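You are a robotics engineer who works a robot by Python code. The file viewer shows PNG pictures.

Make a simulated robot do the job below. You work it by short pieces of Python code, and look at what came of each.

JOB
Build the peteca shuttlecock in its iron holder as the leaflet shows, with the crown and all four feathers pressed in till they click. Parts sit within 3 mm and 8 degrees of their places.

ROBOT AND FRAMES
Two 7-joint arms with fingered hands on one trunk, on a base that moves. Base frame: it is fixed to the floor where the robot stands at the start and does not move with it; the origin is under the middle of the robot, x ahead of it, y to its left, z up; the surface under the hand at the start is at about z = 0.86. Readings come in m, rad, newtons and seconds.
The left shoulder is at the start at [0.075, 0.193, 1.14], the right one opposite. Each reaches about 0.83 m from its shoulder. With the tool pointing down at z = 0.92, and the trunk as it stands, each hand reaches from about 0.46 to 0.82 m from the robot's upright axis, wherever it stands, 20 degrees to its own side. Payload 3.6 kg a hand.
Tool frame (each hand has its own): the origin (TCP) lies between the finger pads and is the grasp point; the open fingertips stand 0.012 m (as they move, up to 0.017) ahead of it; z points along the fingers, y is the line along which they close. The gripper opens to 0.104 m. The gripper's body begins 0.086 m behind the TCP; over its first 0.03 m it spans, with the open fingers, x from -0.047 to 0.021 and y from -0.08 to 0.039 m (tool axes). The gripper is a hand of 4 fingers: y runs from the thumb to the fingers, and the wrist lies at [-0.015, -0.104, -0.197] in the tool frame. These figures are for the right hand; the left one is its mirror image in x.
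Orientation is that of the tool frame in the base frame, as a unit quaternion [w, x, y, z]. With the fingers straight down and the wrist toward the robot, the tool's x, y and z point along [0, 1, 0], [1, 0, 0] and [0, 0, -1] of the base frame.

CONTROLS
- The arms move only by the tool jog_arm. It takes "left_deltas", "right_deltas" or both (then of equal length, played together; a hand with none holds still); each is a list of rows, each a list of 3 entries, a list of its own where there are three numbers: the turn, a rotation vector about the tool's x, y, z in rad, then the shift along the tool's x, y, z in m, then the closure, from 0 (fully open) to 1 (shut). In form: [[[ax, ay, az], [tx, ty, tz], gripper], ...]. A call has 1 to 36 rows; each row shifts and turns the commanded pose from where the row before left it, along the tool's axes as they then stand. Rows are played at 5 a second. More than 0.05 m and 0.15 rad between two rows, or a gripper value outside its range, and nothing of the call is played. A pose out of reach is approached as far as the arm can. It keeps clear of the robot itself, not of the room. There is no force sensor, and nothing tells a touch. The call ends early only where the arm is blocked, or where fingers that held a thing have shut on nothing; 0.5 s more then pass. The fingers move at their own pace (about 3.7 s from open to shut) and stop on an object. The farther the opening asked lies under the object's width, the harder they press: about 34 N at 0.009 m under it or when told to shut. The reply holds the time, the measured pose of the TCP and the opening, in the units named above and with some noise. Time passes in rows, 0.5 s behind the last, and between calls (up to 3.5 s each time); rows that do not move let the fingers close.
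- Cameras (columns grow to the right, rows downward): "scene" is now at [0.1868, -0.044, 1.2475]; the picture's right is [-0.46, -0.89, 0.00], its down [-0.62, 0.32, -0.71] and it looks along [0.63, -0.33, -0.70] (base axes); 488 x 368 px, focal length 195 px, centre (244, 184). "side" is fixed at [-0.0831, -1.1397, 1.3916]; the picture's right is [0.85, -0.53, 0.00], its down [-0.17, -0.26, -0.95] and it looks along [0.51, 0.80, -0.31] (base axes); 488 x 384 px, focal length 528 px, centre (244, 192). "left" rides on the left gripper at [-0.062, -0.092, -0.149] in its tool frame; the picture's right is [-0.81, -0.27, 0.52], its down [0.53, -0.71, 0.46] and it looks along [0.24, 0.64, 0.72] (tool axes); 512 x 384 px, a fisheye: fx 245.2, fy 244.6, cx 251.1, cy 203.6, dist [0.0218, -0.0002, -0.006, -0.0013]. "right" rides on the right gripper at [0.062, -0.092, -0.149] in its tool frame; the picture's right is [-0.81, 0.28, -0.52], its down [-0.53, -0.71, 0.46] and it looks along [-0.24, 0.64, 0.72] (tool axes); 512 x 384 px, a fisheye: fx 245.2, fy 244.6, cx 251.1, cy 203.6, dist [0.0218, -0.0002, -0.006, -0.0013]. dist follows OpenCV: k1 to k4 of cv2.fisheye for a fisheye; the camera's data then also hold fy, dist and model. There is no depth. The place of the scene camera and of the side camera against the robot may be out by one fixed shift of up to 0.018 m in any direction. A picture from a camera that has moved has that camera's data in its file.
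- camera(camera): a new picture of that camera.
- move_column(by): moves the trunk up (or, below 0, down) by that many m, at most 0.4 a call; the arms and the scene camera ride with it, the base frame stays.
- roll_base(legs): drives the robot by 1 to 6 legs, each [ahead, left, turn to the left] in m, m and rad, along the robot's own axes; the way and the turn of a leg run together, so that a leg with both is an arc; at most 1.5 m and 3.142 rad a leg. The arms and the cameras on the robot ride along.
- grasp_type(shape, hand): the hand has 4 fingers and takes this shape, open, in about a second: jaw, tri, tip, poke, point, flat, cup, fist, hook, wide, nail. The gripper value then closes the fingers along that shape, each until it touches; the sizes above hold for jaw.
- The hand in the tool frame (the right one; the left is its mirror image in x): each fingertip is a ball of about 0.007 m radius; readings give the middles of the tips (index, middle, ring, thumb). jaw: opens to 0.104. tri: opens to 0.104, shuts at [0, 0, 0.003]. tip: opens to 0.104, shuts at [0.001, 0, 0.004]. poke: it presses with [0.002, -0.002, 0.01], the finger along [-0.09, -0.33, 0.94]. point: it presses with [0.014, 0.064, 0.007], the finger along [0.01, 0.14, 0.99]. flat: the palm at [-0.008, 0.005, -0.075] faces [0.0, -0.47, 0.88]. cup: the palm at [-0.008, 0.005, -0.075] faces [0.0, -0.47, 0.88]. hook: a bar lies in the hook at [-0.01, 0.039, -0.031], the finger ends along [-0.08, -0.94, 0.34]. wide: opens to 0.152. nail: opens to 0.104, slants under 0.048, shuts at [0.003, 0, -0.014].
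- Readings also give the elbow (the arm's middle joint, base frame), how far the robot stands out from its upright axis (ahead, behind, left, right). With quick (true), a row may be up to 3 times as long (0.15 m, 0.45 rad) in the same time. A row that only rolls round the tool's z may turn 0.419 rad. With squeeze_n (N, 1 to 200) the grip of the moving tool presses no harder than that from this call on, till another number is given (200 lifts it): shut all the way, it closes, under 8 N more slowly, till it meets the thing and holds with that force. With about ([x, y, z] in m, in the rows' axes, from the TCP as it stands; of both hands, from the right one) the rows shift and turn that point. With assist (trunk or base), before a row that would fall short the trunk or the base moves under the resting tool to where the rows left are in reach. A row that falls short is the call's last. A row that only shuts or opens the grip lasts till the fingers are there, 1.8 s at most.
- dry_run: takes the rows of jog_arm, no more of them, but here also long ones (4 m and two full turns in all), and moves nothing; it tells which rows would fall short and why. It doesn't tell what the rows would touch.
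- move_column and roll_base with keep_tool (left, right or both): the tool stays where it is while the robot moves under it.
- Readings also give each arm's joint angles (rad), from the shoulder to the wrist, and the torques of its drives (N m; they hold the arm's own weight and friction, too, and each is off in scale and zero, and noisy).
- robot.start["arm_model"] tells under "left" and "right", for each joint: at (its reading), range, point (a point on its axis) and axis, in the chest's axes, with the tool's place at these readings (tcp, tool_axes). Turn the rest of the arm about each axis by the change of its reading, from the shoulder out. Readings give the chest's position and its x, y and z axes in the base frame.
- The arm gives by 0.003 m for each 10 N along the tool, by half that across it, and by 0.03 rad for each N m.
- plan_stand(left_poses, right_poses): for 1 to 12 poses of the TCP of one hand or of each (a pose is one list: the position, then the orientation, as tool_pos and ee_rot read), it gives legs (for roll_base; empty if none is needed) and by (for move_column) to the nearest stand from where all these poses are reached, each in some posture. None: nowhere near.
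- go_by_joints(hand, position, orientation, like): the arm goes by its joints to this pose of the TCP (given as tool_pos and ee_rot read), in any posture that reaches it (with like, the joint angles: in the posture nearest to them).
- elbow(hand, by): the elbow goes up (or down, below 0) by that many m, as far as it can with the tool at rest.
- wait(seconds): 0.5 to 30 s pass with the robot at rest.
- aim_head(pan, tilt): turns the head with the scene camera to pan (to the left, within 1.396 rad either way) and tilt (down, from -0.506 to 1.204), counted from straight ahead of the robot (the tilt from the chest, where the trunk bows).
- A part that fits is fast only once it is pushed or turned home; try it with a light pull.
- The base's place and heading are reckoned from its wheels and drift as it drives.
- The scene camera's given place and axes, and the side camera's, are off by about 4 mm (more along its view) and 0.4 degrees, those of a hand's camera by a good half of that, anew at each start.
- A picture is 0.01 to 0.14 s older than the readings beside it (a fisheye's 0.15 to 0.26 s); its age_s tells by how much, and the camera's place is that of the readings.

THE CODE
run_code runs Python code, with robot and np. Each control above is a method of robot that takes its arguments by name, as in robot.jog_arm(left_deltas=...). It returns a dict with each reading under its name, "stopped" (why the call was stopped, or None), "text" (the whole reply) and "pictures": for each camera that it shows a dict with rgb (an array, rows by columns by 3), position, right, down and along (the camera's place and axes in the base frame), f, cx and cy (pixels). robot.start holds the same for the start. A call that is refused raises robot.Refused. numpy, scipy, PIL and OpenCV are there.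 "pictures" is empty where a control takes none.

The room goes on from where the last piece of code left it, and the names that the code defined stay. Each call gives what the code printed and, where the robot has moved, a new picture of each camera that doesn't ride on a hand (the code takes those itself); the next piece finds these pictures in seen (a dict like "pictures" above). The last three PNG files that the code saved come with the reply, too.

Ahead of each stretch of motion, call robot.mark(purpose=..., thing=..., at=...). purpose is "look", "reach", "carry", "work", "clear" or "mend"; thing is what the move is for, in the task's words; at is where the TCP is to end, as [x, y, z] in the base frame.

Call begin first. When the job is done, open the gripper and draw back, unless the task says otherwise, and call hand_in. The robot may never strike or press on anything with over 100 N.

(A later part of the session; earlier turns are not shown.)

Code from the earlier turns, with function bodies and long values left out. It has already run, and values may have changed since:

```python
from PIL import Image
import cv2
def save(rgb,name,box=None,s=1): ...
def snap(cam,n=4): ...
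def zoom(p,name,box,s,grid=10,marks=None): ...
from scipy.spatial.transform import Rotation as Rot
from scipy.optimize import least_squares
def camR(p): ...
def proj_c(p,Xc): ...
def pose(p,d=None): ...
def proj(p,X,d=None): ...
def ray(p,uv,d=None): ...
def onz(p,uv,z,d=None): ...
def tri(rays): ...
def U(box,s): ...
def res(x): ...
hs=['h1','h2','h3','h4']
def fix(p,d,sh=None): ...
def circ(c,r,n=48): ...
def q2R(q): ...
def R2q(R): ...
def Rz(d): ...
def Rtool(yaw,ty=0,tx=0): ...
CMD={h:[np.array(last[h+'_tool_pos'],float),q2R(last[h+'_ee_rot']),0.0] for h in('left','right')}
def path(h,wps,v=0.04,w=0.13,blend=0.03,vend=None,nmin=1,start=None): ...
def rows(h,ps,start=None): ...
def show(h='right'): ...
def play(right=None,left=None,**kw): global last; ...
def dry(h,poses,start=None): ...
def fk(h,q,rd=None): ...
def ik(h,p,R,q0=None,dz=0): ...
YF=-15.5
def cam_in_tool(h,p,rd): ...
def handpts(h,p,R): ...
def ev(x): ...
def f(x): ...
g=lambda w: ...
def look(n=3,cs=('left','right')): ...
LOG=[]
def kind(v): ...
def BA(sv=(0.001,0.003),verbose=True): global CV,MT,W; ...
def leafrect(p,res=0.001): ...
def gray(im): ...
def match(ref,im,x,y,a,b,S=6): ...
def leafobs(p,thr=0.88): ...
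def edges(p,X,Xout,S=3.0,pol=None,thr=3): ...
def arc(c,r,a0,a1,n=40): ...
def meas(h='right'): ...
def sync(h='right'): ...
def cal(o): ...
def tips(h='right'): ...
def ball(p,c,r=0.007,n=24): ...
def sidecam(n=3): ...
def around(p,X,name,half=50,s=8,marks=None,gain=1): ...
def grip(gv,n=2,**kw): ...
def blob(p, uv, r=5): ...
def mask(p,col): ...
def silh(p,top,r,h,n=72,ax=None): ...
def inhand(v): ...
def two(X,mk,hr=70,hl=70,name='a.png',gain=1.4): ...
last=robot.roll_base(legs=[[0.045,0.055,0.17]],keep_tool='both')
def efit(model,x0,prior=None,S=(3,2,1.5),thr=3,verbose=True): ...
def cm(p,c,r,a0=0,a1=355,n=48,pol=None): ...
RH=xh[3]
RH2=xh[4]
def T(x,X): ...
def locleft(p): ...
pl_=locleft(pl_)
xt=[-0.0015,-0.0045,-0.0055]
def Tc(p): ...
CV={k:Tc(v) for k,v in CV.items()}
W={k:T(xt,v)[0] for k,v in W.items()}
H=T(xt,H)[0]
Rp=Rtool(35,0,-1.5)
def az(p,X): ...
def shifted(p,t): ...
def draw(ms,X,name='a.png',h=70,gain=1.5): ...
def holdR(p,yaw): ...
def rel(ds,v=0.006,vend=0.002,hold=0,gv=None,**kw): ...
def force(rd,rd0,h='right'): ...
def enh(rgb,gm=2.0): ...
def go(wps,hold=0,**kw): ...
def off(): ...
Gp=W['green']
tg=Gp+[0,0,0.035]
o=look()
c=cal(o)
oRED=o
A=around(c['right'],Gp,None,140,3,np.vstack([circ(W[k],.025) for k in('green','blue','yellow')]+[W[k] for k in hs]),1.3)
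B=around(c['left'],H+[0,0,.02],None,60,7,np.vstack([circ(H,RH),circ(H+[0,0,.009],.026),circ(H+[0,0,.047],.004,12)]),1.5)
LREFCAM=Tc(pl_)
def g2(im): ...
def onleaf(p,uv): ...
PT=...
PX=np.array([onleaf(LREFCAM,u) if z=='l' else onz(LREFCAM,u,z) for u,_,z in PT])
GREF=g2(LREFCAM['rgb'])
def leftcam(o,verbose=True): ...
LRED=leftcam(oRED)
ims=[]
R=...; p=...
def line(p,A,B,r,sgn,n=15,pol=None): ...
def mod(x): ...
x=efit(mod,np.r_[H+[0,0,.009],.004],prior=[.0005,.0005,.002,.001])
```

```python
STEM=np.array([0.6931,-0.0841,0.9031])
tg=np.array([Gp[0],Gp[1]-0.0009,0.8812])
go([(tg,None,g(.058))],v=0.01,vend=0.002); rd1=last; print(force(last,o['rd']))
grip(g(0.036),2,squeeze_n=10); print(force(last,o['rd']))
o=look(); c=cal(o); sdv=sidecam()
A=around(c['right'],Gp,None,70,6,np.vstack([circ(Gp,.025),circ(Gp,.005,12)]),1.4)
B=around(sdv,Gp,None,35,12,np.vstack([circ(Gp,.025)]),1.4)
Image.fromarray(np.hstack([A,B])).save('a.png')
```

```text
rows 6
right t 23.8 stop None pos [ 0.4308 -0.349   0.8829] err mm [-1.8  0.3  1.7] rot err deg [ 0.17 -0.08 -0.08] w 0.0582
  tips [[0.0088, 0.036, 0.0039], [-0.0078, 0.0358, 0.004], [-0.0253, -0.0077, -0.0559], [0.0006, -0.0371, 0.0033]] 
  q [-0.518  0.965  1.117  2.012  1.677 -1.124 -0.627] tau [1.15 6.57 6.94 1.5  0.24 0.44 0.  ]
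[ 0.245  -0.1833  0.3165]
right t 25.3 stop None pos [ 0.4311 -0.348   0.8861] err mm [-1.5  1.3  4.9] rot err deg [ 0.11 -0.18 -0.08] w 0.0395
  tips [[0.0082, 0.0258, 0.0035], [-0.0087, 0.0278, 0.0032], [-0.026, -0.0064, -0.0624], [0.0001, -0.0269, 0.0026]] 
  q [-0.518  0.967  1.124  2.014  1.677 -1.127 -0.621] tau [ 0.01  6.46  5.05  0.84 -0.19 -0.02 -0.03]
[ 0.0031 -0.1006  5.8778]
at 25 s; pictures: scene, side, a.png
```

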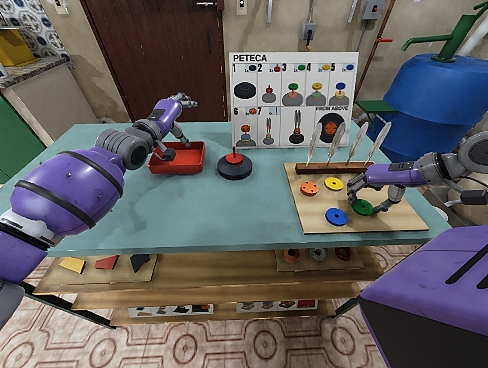

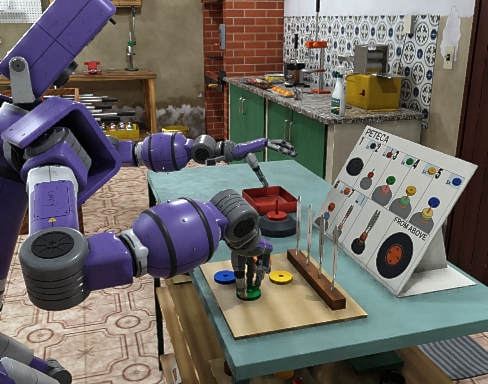

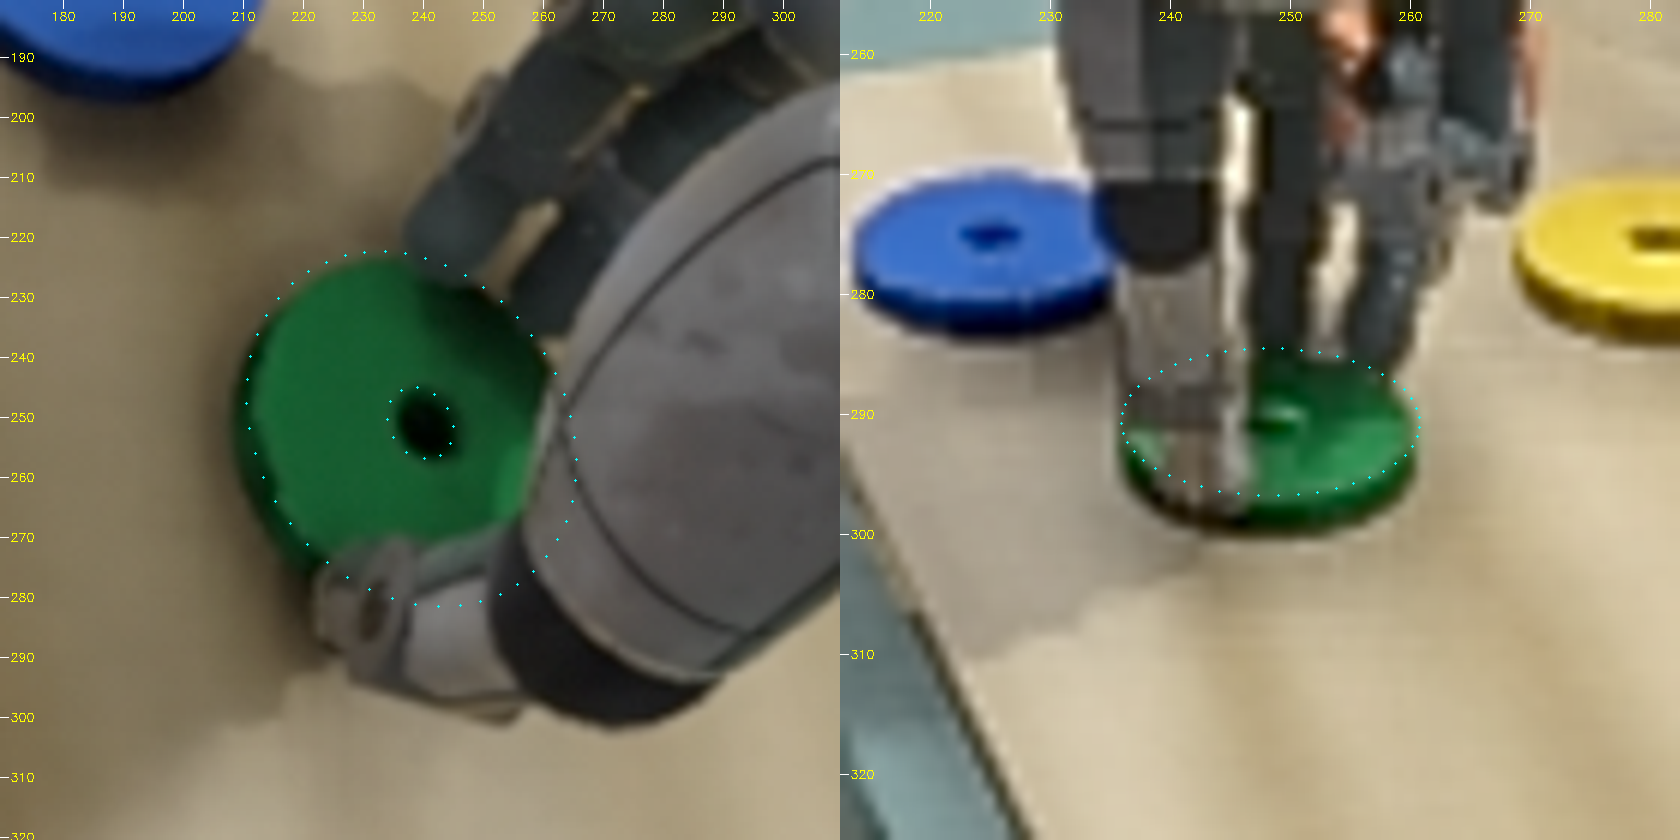

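```python
robot.mark(purpose='mend',thing='green disc',at=[Gp[0],Gp[1],0.878])
p,R,_=CMD['right']
play(right=[(p+[0,0,.003],R,g(.045)),(p+[0,0,.003],R,g(.058)),(p+[.0007,0,-.002],R,g(.058)),(p+[.001,0,-.005],R,g(.058)),(p+[.001,0,-.0065],R,g(.058))]); print(force(last,rd1))
o=look(); c=cal(o); sdv=sidecam()
def gv_(Gp):
    A=around(c['right'],Gp,None,70,6,np.vstack([circ(Gp,.025),circ(Gp,.005,12)]),1.4)
    B=around(sdv,Gp,None,35,12,np.vstack([circ(Gp,.025)]),1.4)
    Image.fromarray(np.hstack([A,B])).save('a.png')
gv_(Gp)
```

```text
right t 27.2 stop None pos [ 0.4326 -0.3477  0.8795] err mm [-1.   1.6  4.8] rot err deg [ 0.57 -0.29  0.02] w 0.0585
  tips [[0.0087, 0.0357, 0.0043], [-0.0085, 0.0356, 0.0042], [-0.0241, -0.0065, -0.0553], [0.0001, -0.0377, 0.0024]] 
  q [-0.517  0.976  1.103  2.007  1.667 -1.117 -0.62 ] tau [ 0.17  6.1   4.55  0.58 -0.22  0.19 -0.04]
[-1.7965 -0.3281  7.3508]
at 27 s; pictures: scene, side, a.png
```

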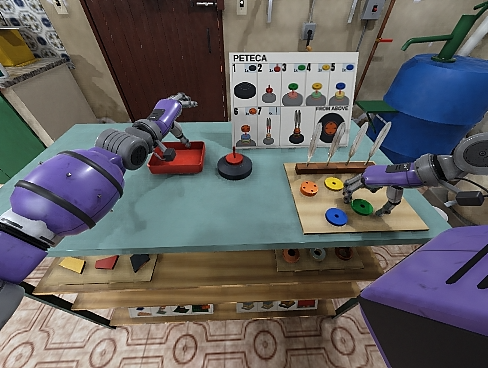

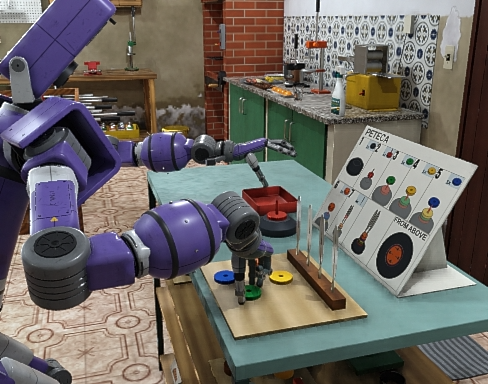

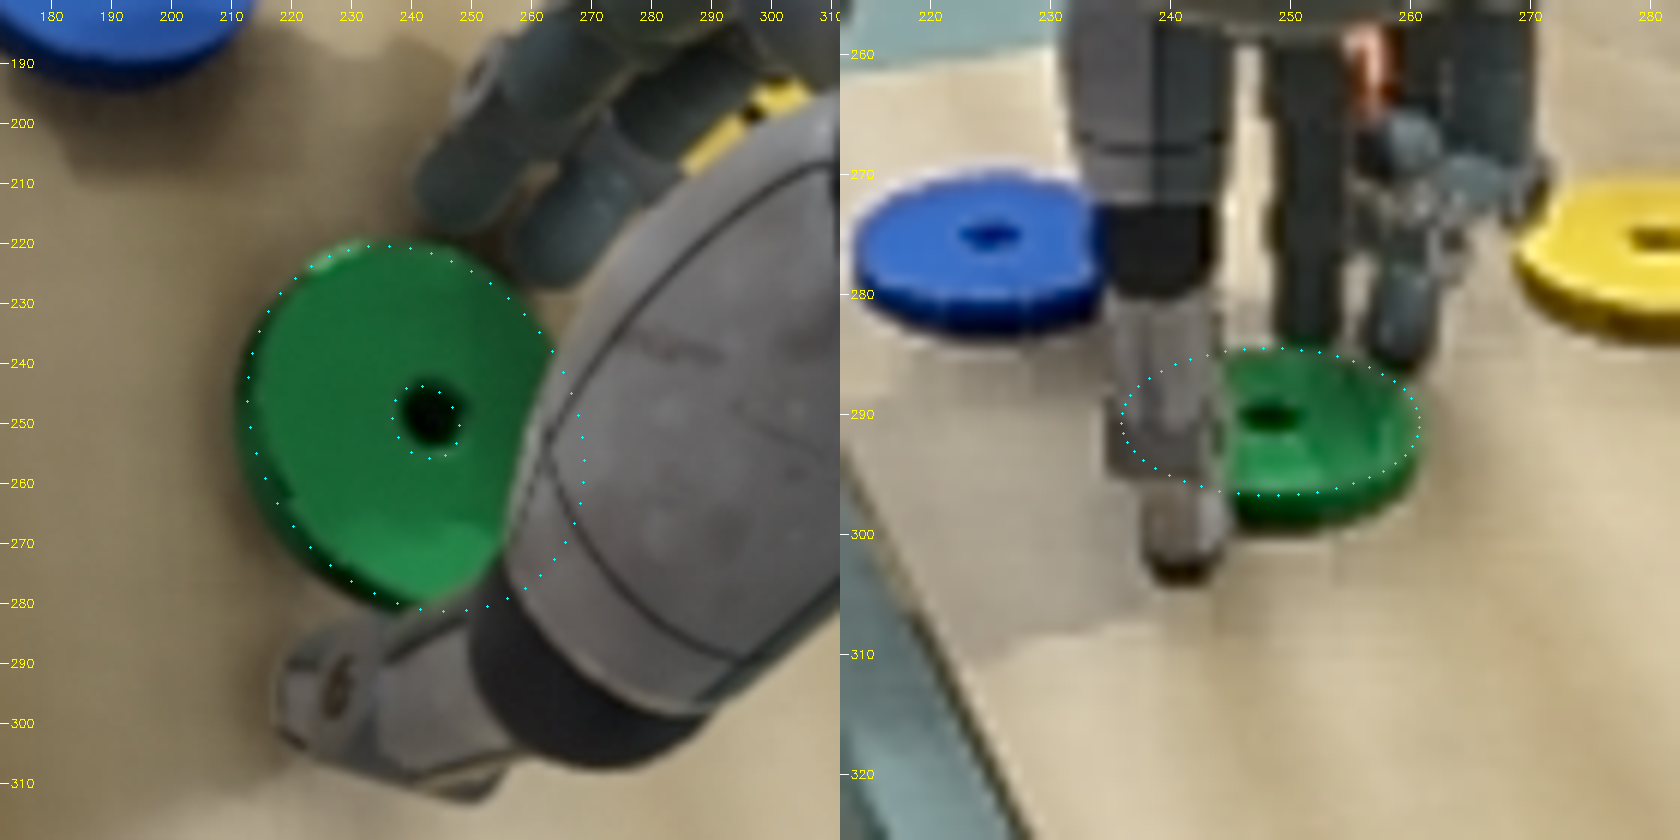

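```python
robot.mark(purpose='reach',thing='green disc',at=[Gp[0],Gp[1],0.879])
p,R,_=CMD['right']
play(right=[(p+[0,0,.001],R,g(.054)),(p+[0,0,.001],R,g(.038)),(p+[0,0,.001],R,g(.038))],squeeze_n=5); print(force(last,rd1))
o=look(); c=cal(o); sdv=sidecam(); gv_(Gp)
```

```text
right t 29.0 stop None pos [ 0.4328 -0.3483  0.88  ] err mm [-0.8  1.   4.3] rot err deg [ 0.57 -0.29  0.02] w 0.0445
  tips [[0.0094, 0.0294, 0.004], [-0.009, 0.0285, 0.0033], [-0.0253, -0.005, -0.0643], [-0.0004, -0.0312, 0.0045]] 
  q [-0.517  0.976  1.105  2.007  1.669 -1.121 -0.621] tau [ 0.55  6.6   4.87  0.87  0.04  0.36 -0.08]
[-2.2421 -1.1866  6.2219]
at 29 s; pictures: scene, side, a.png
```

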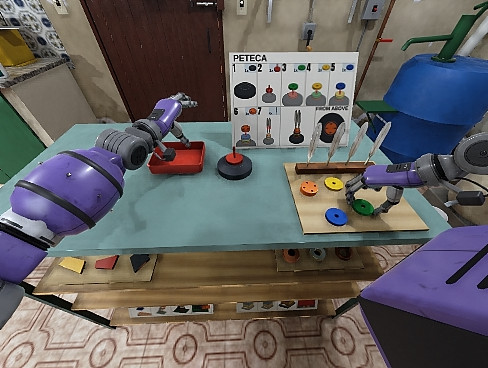

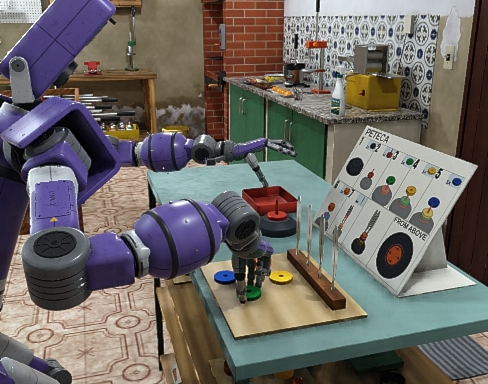

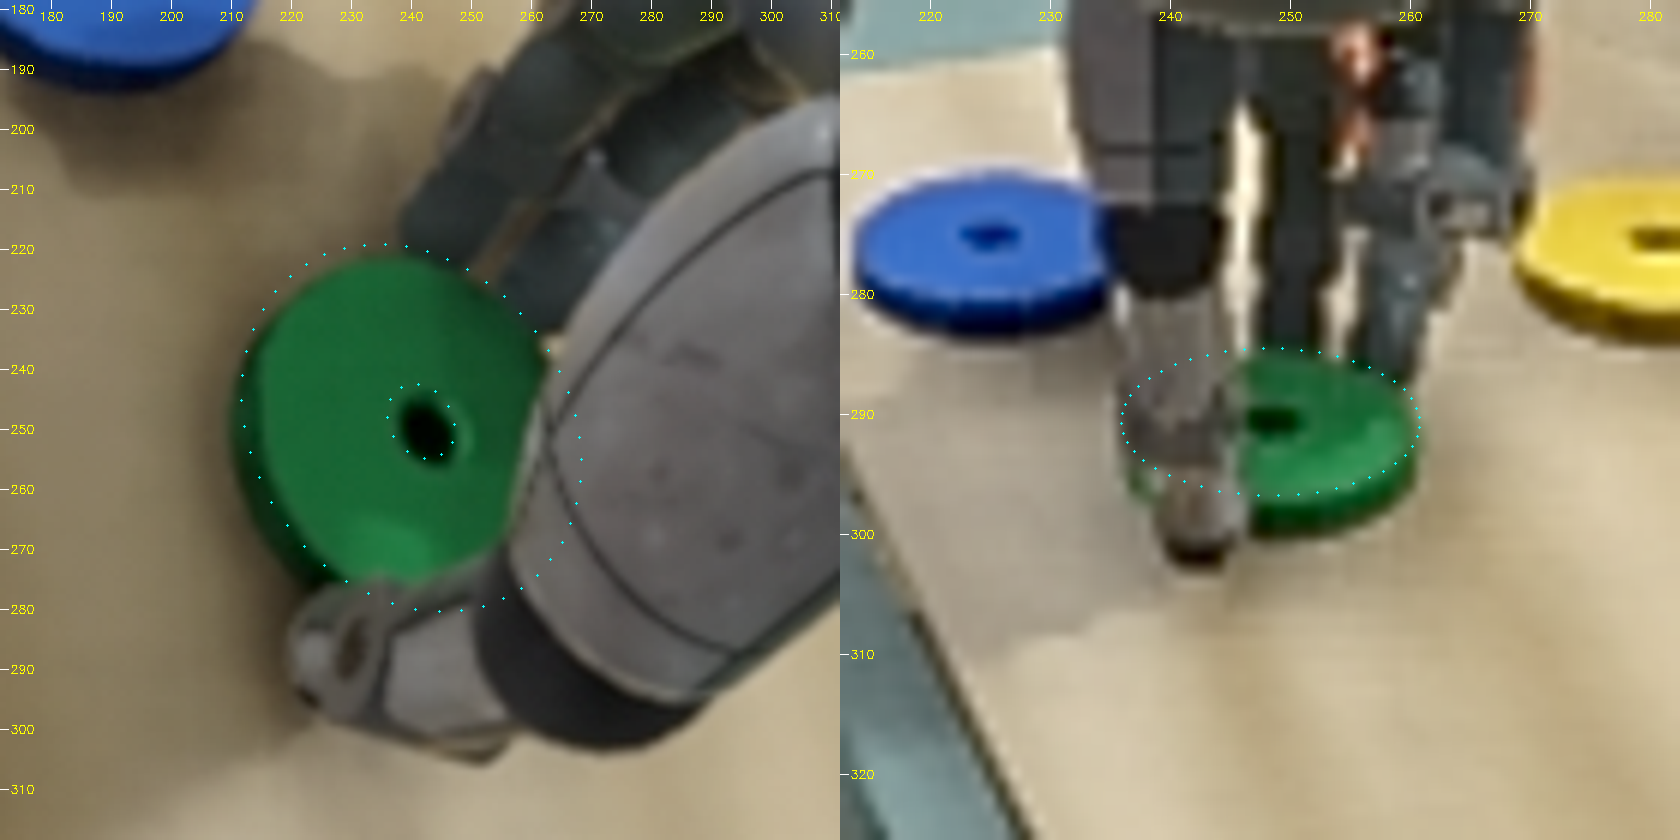

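```python
robot.mark(purpose='carry',thing='green disc',at=(STEM+[0,0,0.013]).tolist())
rel([(0,0,25)],v=0.008,vend=0.006)
o=look(); c=cal(o); sdv=sidecam(); gv_(inhand([0,0,.004]))
```

```text
right t 30.4 stop None pos [ 0.4307 -0.349   0.9015] err mm [-2.9  0.3  0.8] rot err deg [ 0.21 -0.23 -0.08] w 0.0438
  tips [[0.008, 0.029, 0.0041], [-0.009, 0.0285, 0.0033], [-0.0253, -0.005, -0.0643], [-0.0004, -0.0312, 0.0045]] 
  q [-0.511  0.974  1.171  2.021  1.691 -1.176 -0.602] tau [1.31 6.68 6.97 1.26 0.34 0.35 0.06]
at 30 s; pictures: scene, side, a.png
```

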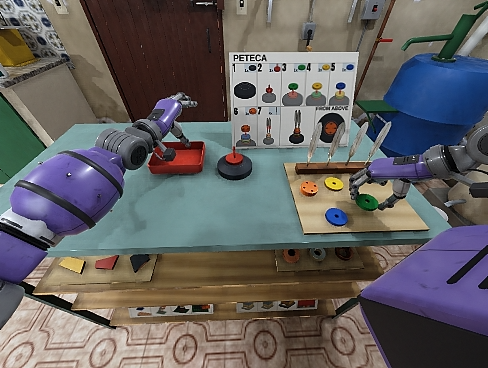

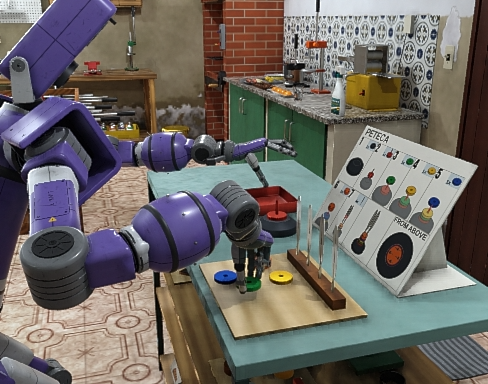

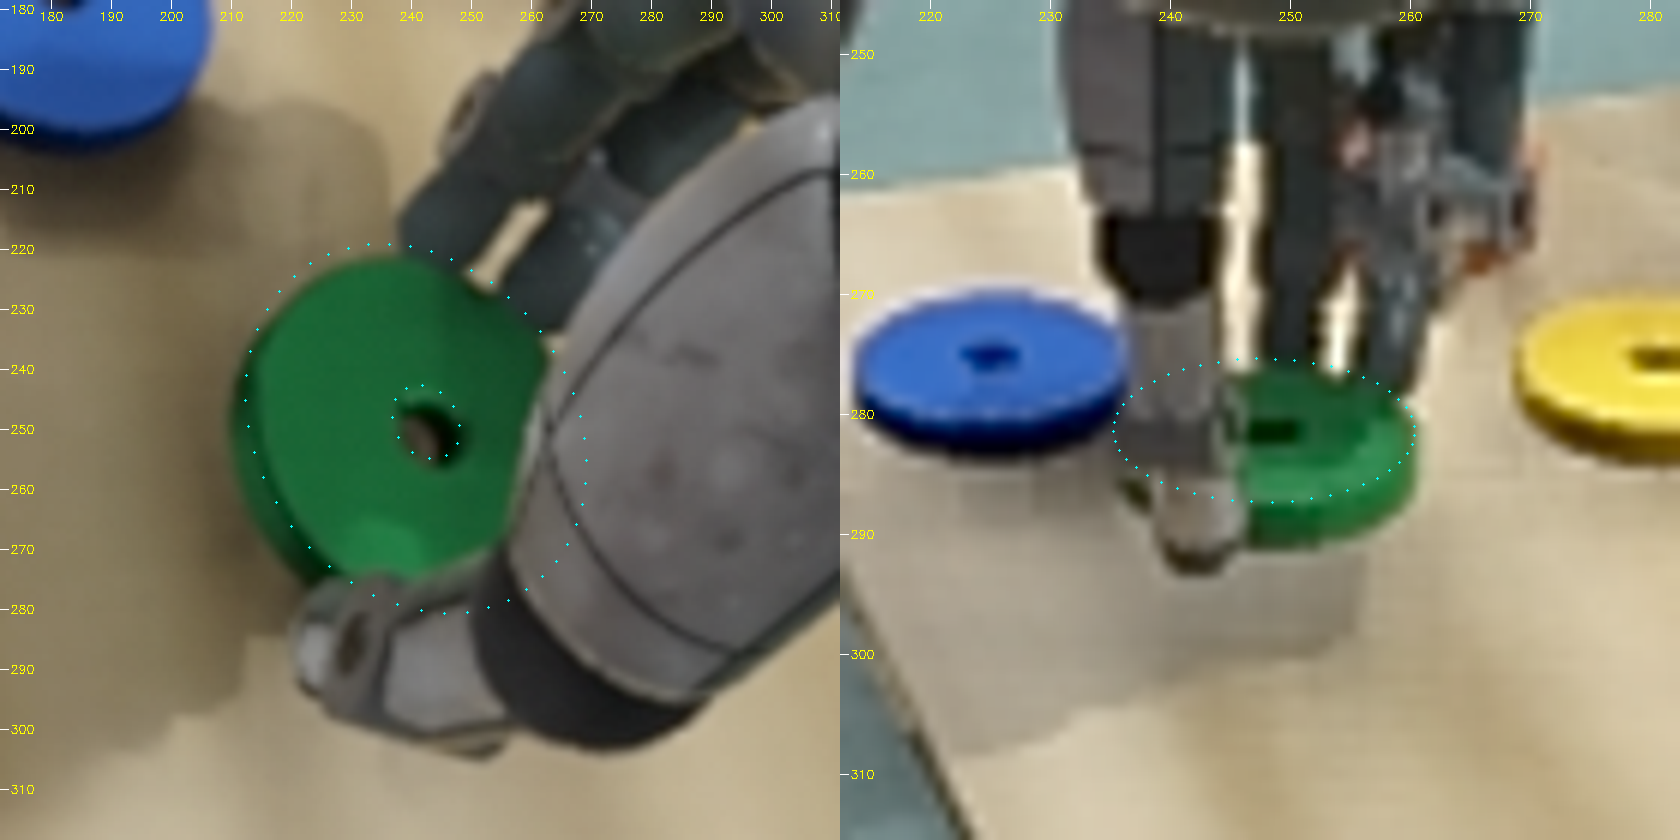

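```python
def settle(s=0.5):
    global last
    last=robot.wait(seconds=s)
dt_=np.array([-0.0015,-0.001,0.004])
tg=STEM+[0,0,0.040+0.008+0.007]-Rp@dt_
p0=CMD['right'][0]
go([(p0+[0.01,0.03,0.05],None,None),([0.55,-0.18,0.98],None,None),(tg+[0,0,0.02],Rp,None),(tg,Rp,None)],v=0.035,blend=0.025,vend=0.003); settle(); show()
o=look(); c=cal(o); c['left']=leftcam(o)
POL={'green':[1,-1,0.3],'yellow':[-.6,-.4,1],'blue':[.5,.5,-1],'orange':[-1,0.3,.7],'red':[-1,1,.5]}
def discmod(col,yaw=35,r=0.025,h=0.008):
    def mod(x):
        pr=shifted(c['right'],x[3:6]); pl=c['left']; t=x[:3]; Rt=Rot.from_rotvec([x[6],x[7],0]); P=POL[col]; rr=r+x[8]
        def cc(p,z,a0,a1,n): return (p,Rt.apply(arc([0,0,z],rr,a0,a1,n))+t,Rt.apply(arc([0,0,z],rr+.001,a0,a1,n))+t,P)
        return holdR(pr,yaw)+[cc(pr,0,yaw-15,yaw+55,25),cc(pr,-h,yaw+75,yaw+140,25),cc(pl,0,-135,-75,20),cc(pl,0,-45,15,20),cc(pl,-h,70,190,40)]
    return mod
def fitdisc(col,yaw=35,r=0.025,h=0.008,dt=None):
    mod=discmod(col,yaw,r,h); x=efit(mod,np.r_[inhand(dt_ if dt is None else dt),0,0,0,0,0,0],prior=[.01]*3+[.002]*3+[.05,.05,.0005],S=(4,3,2,1.5))
    print('offset from stem mm',((x[:3]-STEM)*1000).round(2),'tilt',np.degrees(x[6:8]).round(1),'in tool',(meas()[1].T@(x[:3]-meas()[0])*1000).round(1))
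    ms=mod(x)+[cm(c['left'],STEM+[0,0,.04],.0022,n=8),cm(shifted(c['right'],x[3:6]),x[:3],.0047,n=12),cm(c['left'],x[:3],.0047,n=12)]
    draw(ms,x[:3]-[0,0,.012]); return x
x=fitdisc('green')
```

```text
rows 16
right t 34.1 stop None pos [ 0.6936 -0.0807  0.96  ] err mm [ 0.6  1.7 -2.1] rot err deg [ 0.27 -0.13 -0.08] w 0.0438
  tips [[0.008, 0.029, 0.0041], [-0.009, 0.0285, 0.0033], [-0.0253, -0.005, -0.0643], [-0.0004, -0.0312, 0.0045]] 
  q [-0.707  2.206  1.121  1.555  1.674 -0.74   0.157] tau [11.32  3.09  7.36 -1.95 -0.22  0.59  0.08]
right t 34.6 stop None pos [ 0.6937 -0.0807  0.9599] err mm [ 0.7  1.7 -2.2] rot err deg [ 0.27 -0.13 -0.08] w 0.0445
  tips [[0.0091, 0.0291, 0.0037], [-0.009, 0.0285, 0.0033], [-0.0253, -0.005, -0.0643], [-0.0008, -0.031, 0.0035]] 
  q [-0.707  2.206  1.121  1.553  1.674 -0.74   0.157] tau [11.58  2.87  7.49 -1.64 -0.12  0.51  0.03]
left cam 8 [-0.44 -0.37 -0.49 -2.2   2.95 -0.65] med 0.052000000000000005
efit [ 0.6941 -0.0814  0.9568 -0.0011  0.0012 -0.0011 -0.0099 -0.0122 -0.0005] med px 0.1 n 188
offset from stem mm [ 1.02  2.67 53.74] tilt [-0.6 -0.7] in tool [-0.8 -0.1  3.1]
at 35 s; pictures: scene, side, a.png
```

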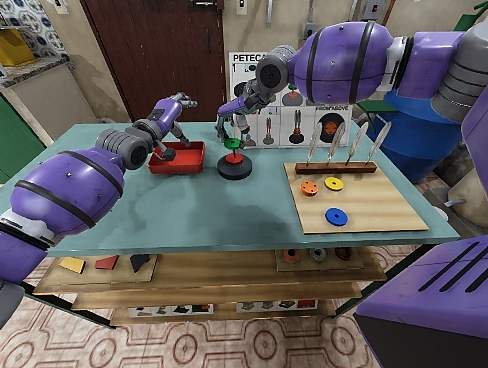

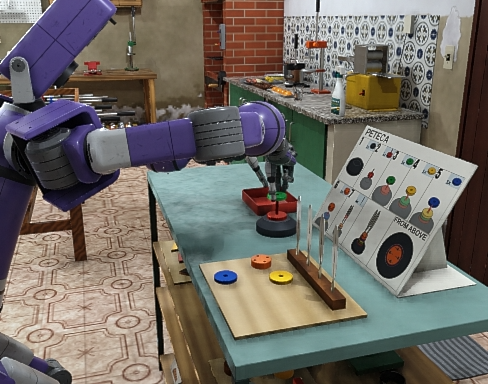

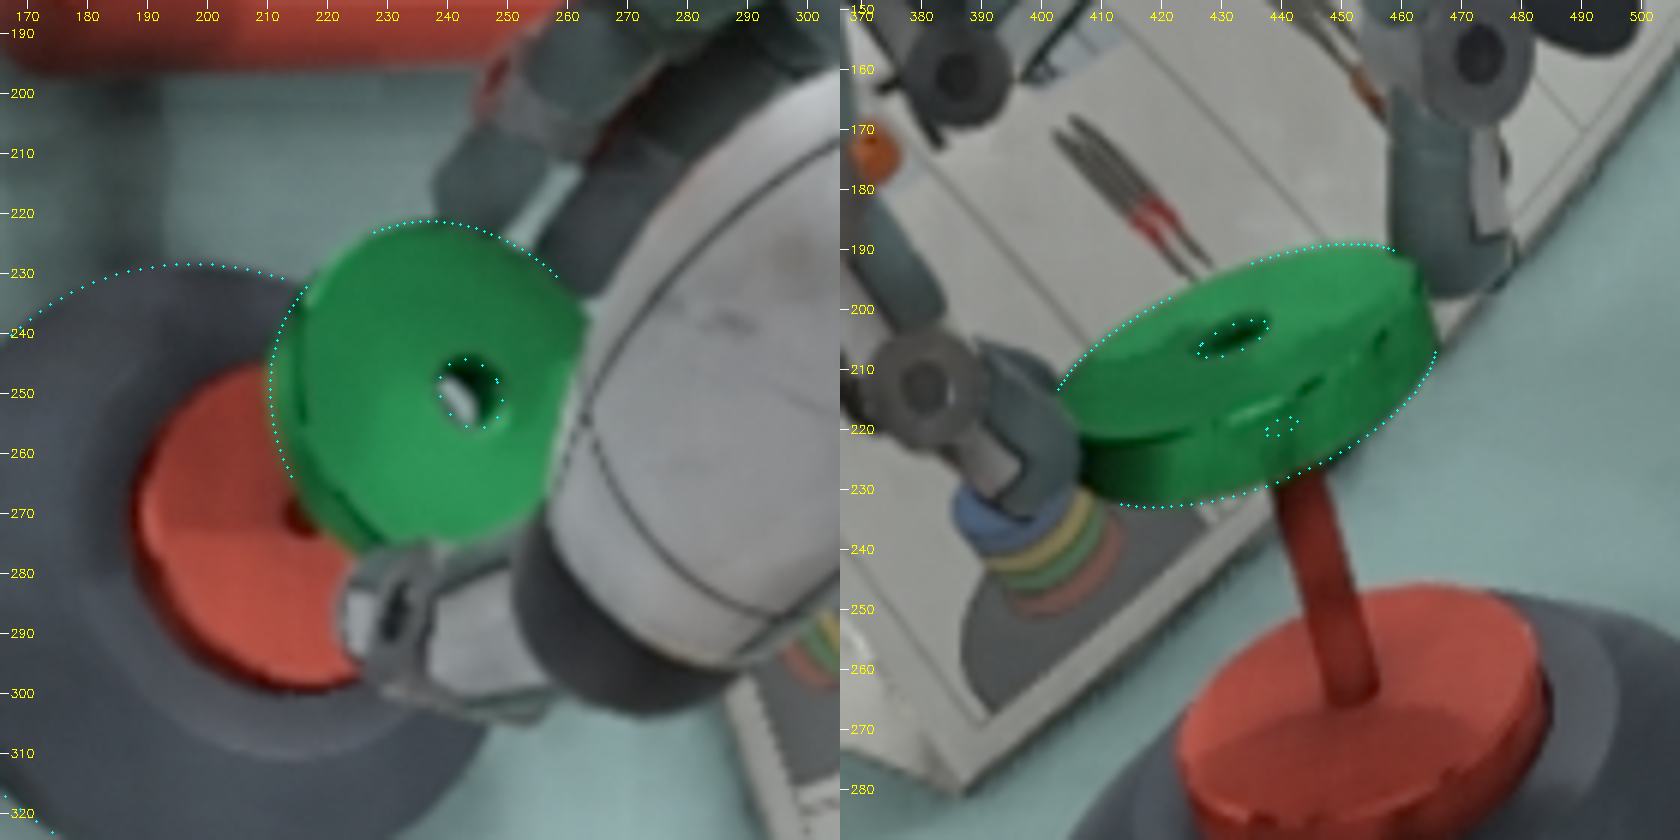

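```python
goal=meas()[0]-(x[:3]-STEM); rd0=last   # TCP reading at which the disc's top centre is at the stem's foot
def servo(dz,**kw):
    e=(goal-meas()[0])*1000; return rel([(e[0],e[1],dz)],**kw)
def rep(): print('rel to goal mm',((meas()[0]-goal)*1000).round(1),'F',force(last,rd0).round(1))
servo(-3.5,v=0.003); rep()
servo(-11,v=0.004); rep()
o=look(2); c=cal(o); c['left']=leftcam(o); x=fitdisc('green')
```

```text
right t 35.5 stop None pos [ 0.6925 -0.0832  0.9571] err mm [ 0.5  1.8 -1.5] rot err deg [ 0.21 -0.23 -0.08] w 0.0446
  tips [[0.0091, 0.0291, 0.0037], [-0.0092, 0.0287, 0.0034], [-0.0253, -0.005, -0.0643], [-0.0004, -0.0308, 0.0029]] 
  q [-0.71   2.196  1.117  1.56   1.67  -0.735  0.152] tau [11.07  2.36  7.49 -1.5  -0.16  0.58  0.02]
rel to goal mm [-0.2  0.2 50.9] F [-0.6 -0.1  0.7]
right t 36.7 stop None pos [ 0.6925 -0.0856  0.9469] err mm [ 0.4 -0.4 -0.7] rot err deg [ 0.27 -0.13 -0.08] w 0.0446
  tips [[0.0091, 0.0291, 0.0037], [-0.0092, 0.0287, 0.0034], [-0.0253, -0.005, -0.0643], [-0.0004, -0.0308, 0.0029]] 
  q [-0.75   2.19   1.138  1.56   1.641 -0.723  0.162] tau [11.    2.94  7.24 -1.24 -0.2   0.56  0.08]
rel to goal mm [-0.2 -2.2 40.7] F [-0.8 -0.5  1.3]
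left cam 10 [ 0.25 -0.   -0.45 -0.3   0.42 -0.65] med 0.04
efit [ 0.6916 -0.0851  0.9432  0.0014 -0.0002  0.     -0.0097 -0.0156 -0.0006] med px 0.1025 n 187
offset from stem mm [-1.46 -1.02 40.07] tilt [-0.6 -0.9] in tool [ 0.9 -0.5  3.7]
at 37 s; pictures: scene, side, a.png
```

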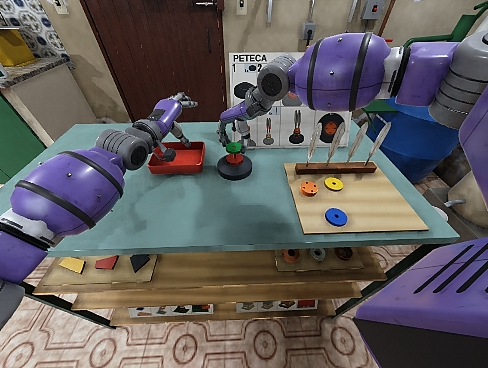

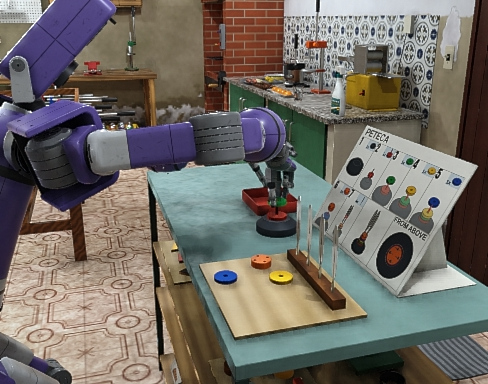

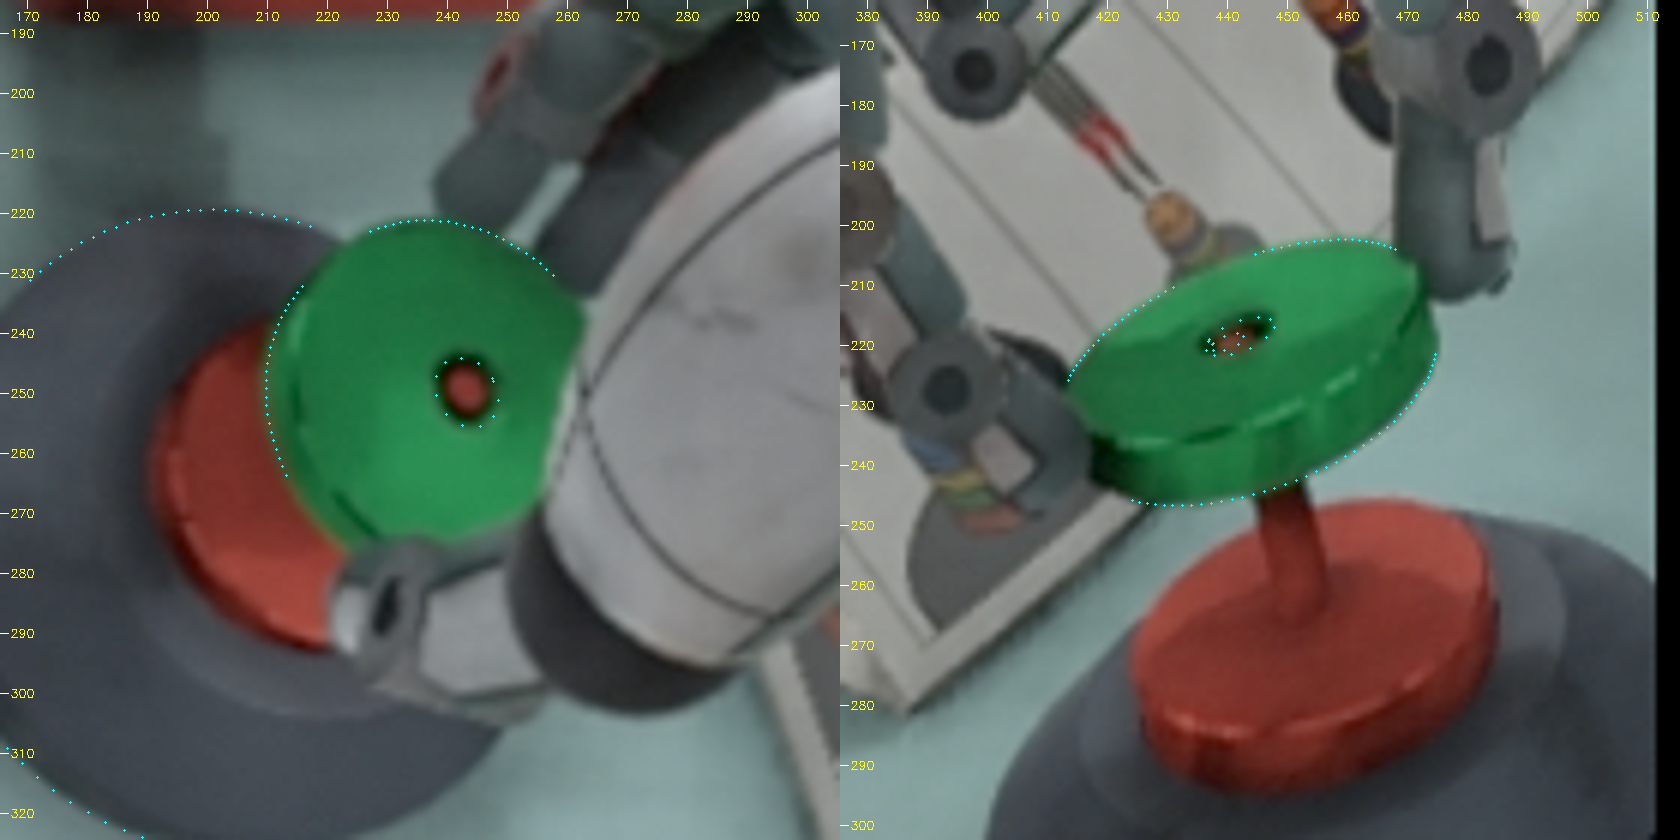

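```python
rel([(0.6,0.8,-31.5)],v=0.008); rep()
o=look(2); c=cal(o); c['left']=leftcam(o); x=fitdisc('green')
if x[2]-STEM[2]<0.011:
    robot.mark(purpose='clear',thing='green disc',at=(H+[0,0,0.09]).tolist())
    grip(g(0.060),1)
```

```text
right t 38.3 stop None pos [ 0.692  -0.0855  0.9156] err mm [-0.7 -1.1 -0.5] rot err deg [ 0.21 -0.23 -0.08] w 0.0445
  tips [[0.0091, 0.0291, 0.0037], [-0.0092, 0.0287, 0.0034], [-0.0253, -0.005, -0.0643], [0.0011, -0.031, 0.0026]] 
  q [-0.799  2.199  1.108  1.553  1.609 -0.651  0.175] tau [10.47  2.58  6.83 -1.53 -0.03  0.46 -0.04]
rel to goal mm [-0.7 -2.1  9.4] F [-0.3 -0.4  1.9]
left cam 11 [ 0.31 -0.25 -0.77 -1.88  0.74 -0.12] med 0.0632
efit [ 0.6925 -0.0854  0.9116  0.001   0.0005 -0.0006 -0.0238 -0.0157 -0.0003] med px 0.105 n 192
offset from stem mm [-0.58 -1.26  8.46] tilt [-1.4 -0.9] in tool [-0.2  0.4  4.1]
right t 39.6 stop None pos [ 0.6926 -0.0853  0.9158] err mm [-0.1 -0.9 -0.3] rot err deg [ 0.27 -0.13 -0.08] w 0.0597
  tips [[0.0083, 0.0374, 0.0038], [-0.0078, 0.0365, 0.004], [-0.0253, -0.007, -0.0567], [-0.001, -0.0375, 0.0033]] 
  q [-0.801  2.199  1.108  1.553  1.609 -0.651  0.175] tau [11.51  1.89  7.42 -1.41 -0.13  0.52  0.03]
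at 40 s; pictures: scene, side, a.png
```

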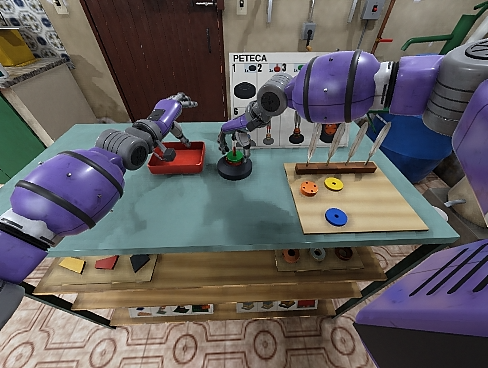

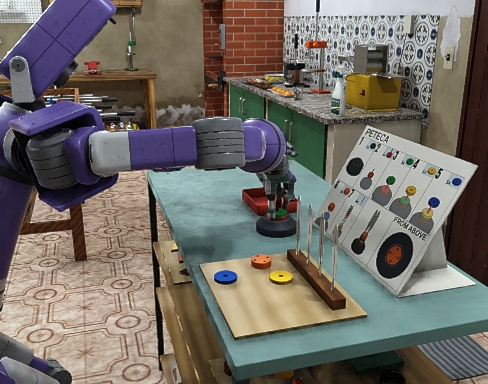

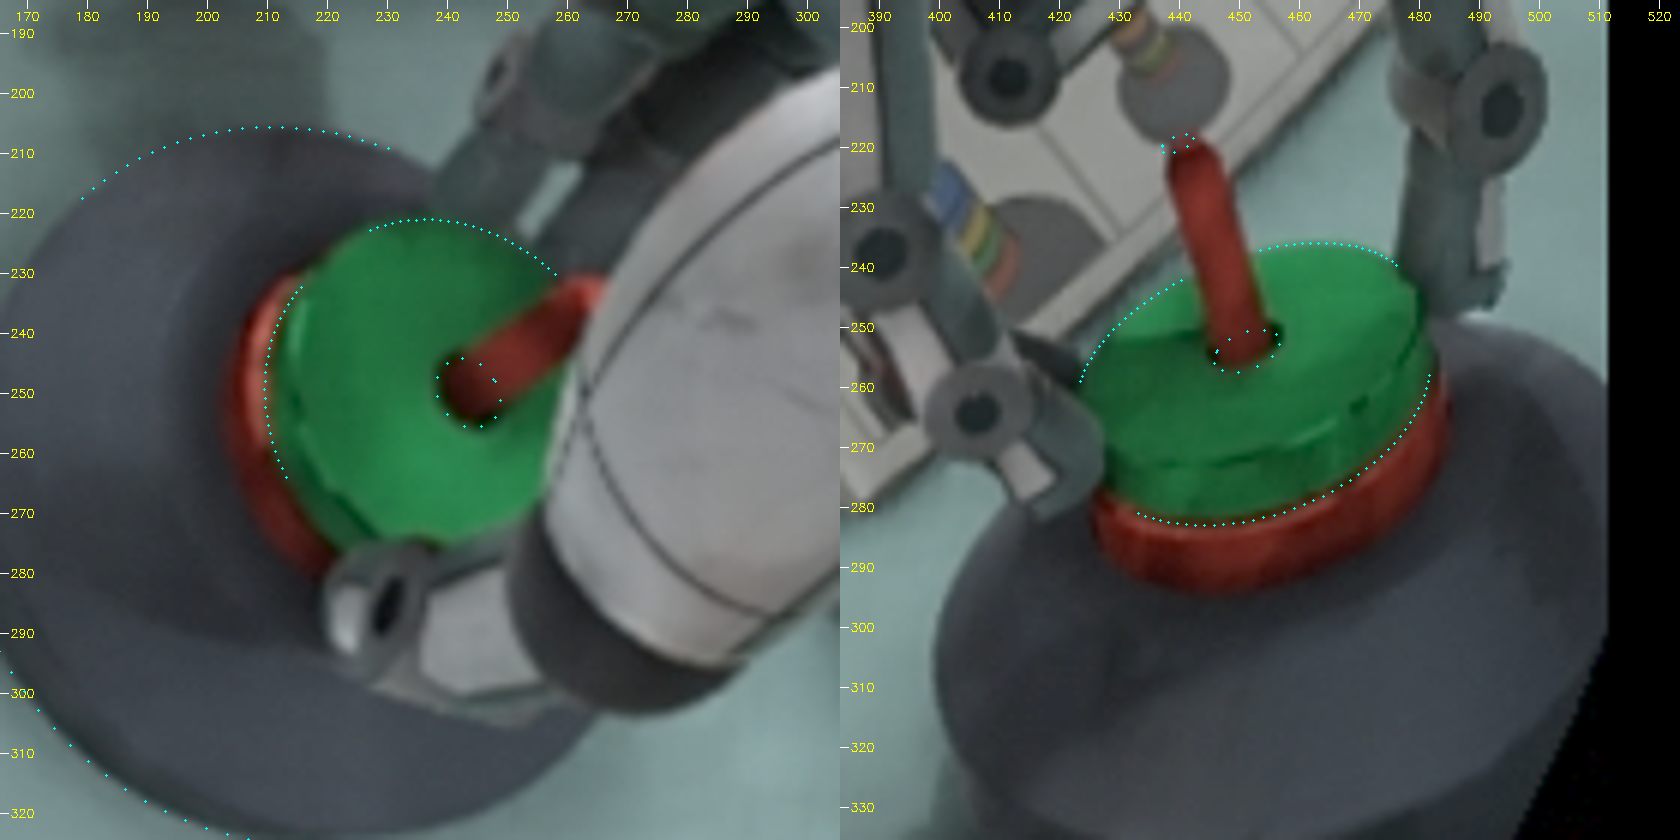

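```python
def fpts():
    out=[]
    wv=Rz(YF)@[0,1,0]
    for k in '1234':
        t=W['f'+k+'t']
        for dz,hw in[(0,0.003),(-.01,.009),(-.03,.011),(-.06,.011)]:
            out+=[t+[0,0,dz]+s*hw*wv for s in(-1,0,1)]
    return np.array(out)
def cyl(P,c,a,r,h0,h1):
    d=P-c; s=d@a; rr=np.linalg.norm(d-np.outer(s,a),axis=1); u=np.maximum(np.maximum(h0-s,s-h1),0); v=np.maximum(rr-r,0); return np.hypot(u,v).min()
def clear(q):
    p,R,pts,ax=fk('right',q); P=fpts(); fa=pts[4]-pts[5]; fa/=np.linalg.norm(fa)
    return np.round([cyl(P,pts[5],ax[5],.038,-.046,.046),cyl(P,pts[5],ax[6],.036,0,.085),cyl(P,pts[5],fa,.07,.07,.17)],3)
for yaw in [50,60,66,74.5]:
    for q1 in[-.9,-.5]:
        q,e=ik('right',np.array([*W['yellow'][:2],0.879]),Rtool(yaw,0,-1.5),np.array([q1,1.55,1.1,1.5,2.2,-1.1,-1.3])); print(yaw,q.round(2),clear(q))
# check the sizes against the first side picture
q=robot.start['right_joint angles']; p,R,pts,ax=fk('right',q,robot.start)
def ring(c,a,r,n=30):
    u=np.cross(a,[0,0,1.]);u/=np.linalg.norm(u);v=np.cross(a,u);t=np.linspace(0,6.28,n);return c+r*(np.cos(t)[:,None]*u+np.sin(t)[:,None]*v)
fa=pts[4]-pts[5]; fa/=np.linalg.norm(fa)
zoom(CV['side'],'a.png',(90,40,290,210),5,marks=proj(CV['side'],T(xt,np.vstack([ring(pts[5]+s*.046*ax[5],ax[5],.038) for s in(1,-1)]+[ring(pts[5]+.085*ax[6],ax[6],.036),ring(pts[5]+.12*fa,fa,.07)]))))
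```

```text
50 [-0.86  1.43  1.19  1.67  2.08 -0.93 -0.97] [0.05  0.037 0.156]
50 [-0.64  1.42  1.01  1.67  2.03 -0.97 -0.95] [0.049 0.037 0.155]
60 [-0.84  1.49  1.17  1.57  2.19 -1.04 -1.19] [0.035 0.027 0.143]
60 [-0.63  1.48  0.97  1.57  2.16 -1.06 -1.18] [0.034 0.027 0.142]
66 [-0.84  1.53  1.16  1.52  2.24 -1.11 -1.31] [0.026 0.02  0.133]
66 [-0.63  1.53  0.96  1.52  2.22 -1.12 -1.3 ] [0.025 0.02  0.133]
74.5 [-0.85  1.59  1.15  1.44  2.29 -1.2  -1.47] [0.012 0.01  0.119]
74.5 [-0.66  1.59  0.95  1.44  2.3  -1.2  -1.47] [0.012 0.01  0.119]
at 40 s; pictures: a.png
```

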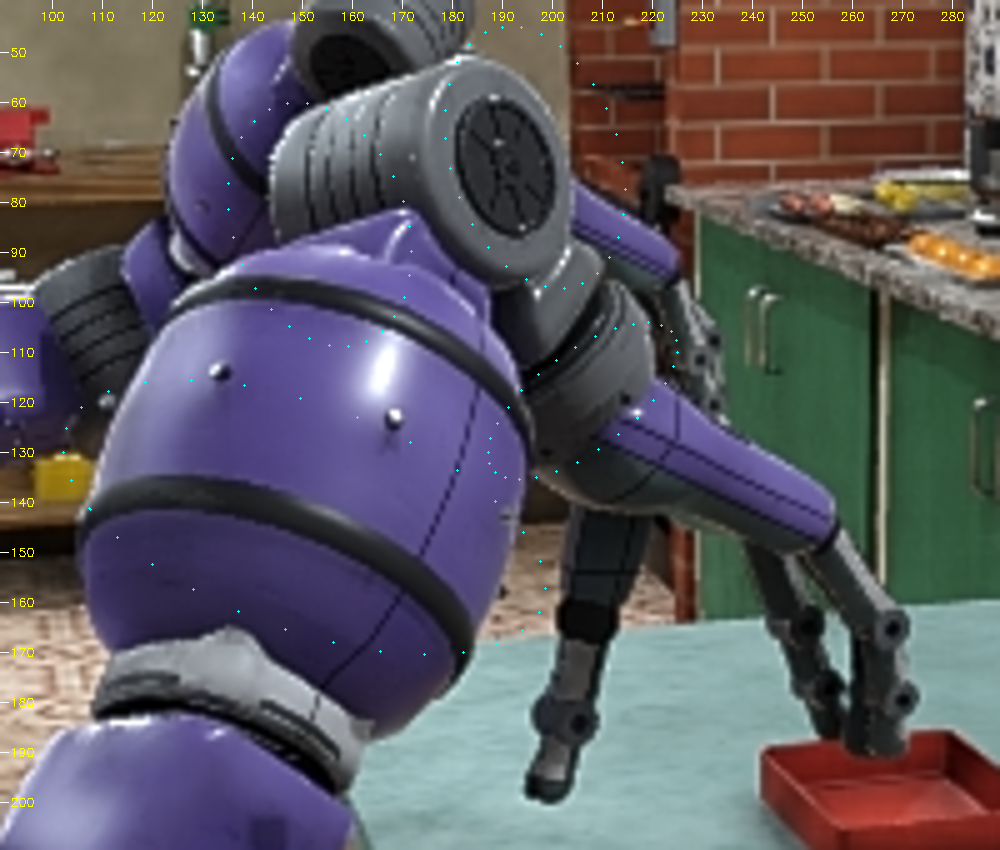

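```python
Yp=W['yellow']; Ry=Rtool(69,0,-1.0); nv=Rz(YF)@[1,0,0]; wv=Rz(YF)@[0,1,0]
robot.mark(purpose='reach',thing='yellow disc',at=[Yp[0],Yp[1],0.879])
go([(CMD['right'][0]+[0,0,0.07],None,g(.060)),([0.53,-0.19,0.98],Rtool(62),None),(Yp-0.02*nv+[0,0,0.075],Ry,None),(Yp+[0,0,0.03],Ry,None)],v=0.04,blend=0.025,vend=0.004)
o=look(); c=cal(o); c['left']=leftcam(o); sdv=sidecam()
def fitboard(P,col,yaw,r=.0247,h=.008):
    pr=c['right']; mod=lambda x:[cm(pr,[x[0],x[1],P[2]],r,yaw-25,yaw+55,30,POL[col]),cm(pr,[x[0],x[1],P[2]-h],r,yaw+75,yaw+160,30,POL[col])]
    x=efit(mod,P[:2],S=(4,3,2,1.5)); print('shift mm',(x-P[:2])*1000)
    A=around(pr,P,None,140,3,np.vstack([m[1] for m in mod(x)]),1.3); B=around(sdv,P+[0,0,.06],None,70,6,None,1.3); Image.fromarray(np.hstack([A,B])).save('a.png')
    return np.r_[x,P[2]]
Yp=fitboard(Yp,'yellow',69)
around(c['left'],H+[0,0,.02],'b.png',50,6,None,1.4);
```

```text
rows 15
right t 42.9 stop None pos [ 0.5241 -0.3301  0.9064] err mm [-1.8  0.5  0.6] rot err deg [ 0.42 -0.01  0.09] w 0.0599
  tips [[0.0083, 0.0374, 0.0038], [-0.0078, 0.0365, 0.004], [-0.0253, -0.0073, -0.0558], [-0.001, -0.0375, 0.0033]] 
  q [-0.595  1.524  1.021  1.525  2.18  -1.225 -1.271] tau [ 5.5   6.81  7.38 -0.22  0.46  0.18  0.03]
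left cam 13 [ 0.04 -0.12 -0.58 -2.02  1.82 -0.89] med 0.0792
efit [ 0.5297 -0.3317] med px 1.0625 n 59
shift mm [ 3.8042 -1.0356]
at 43 s; pictures: scene, side, a.png, b.png
```

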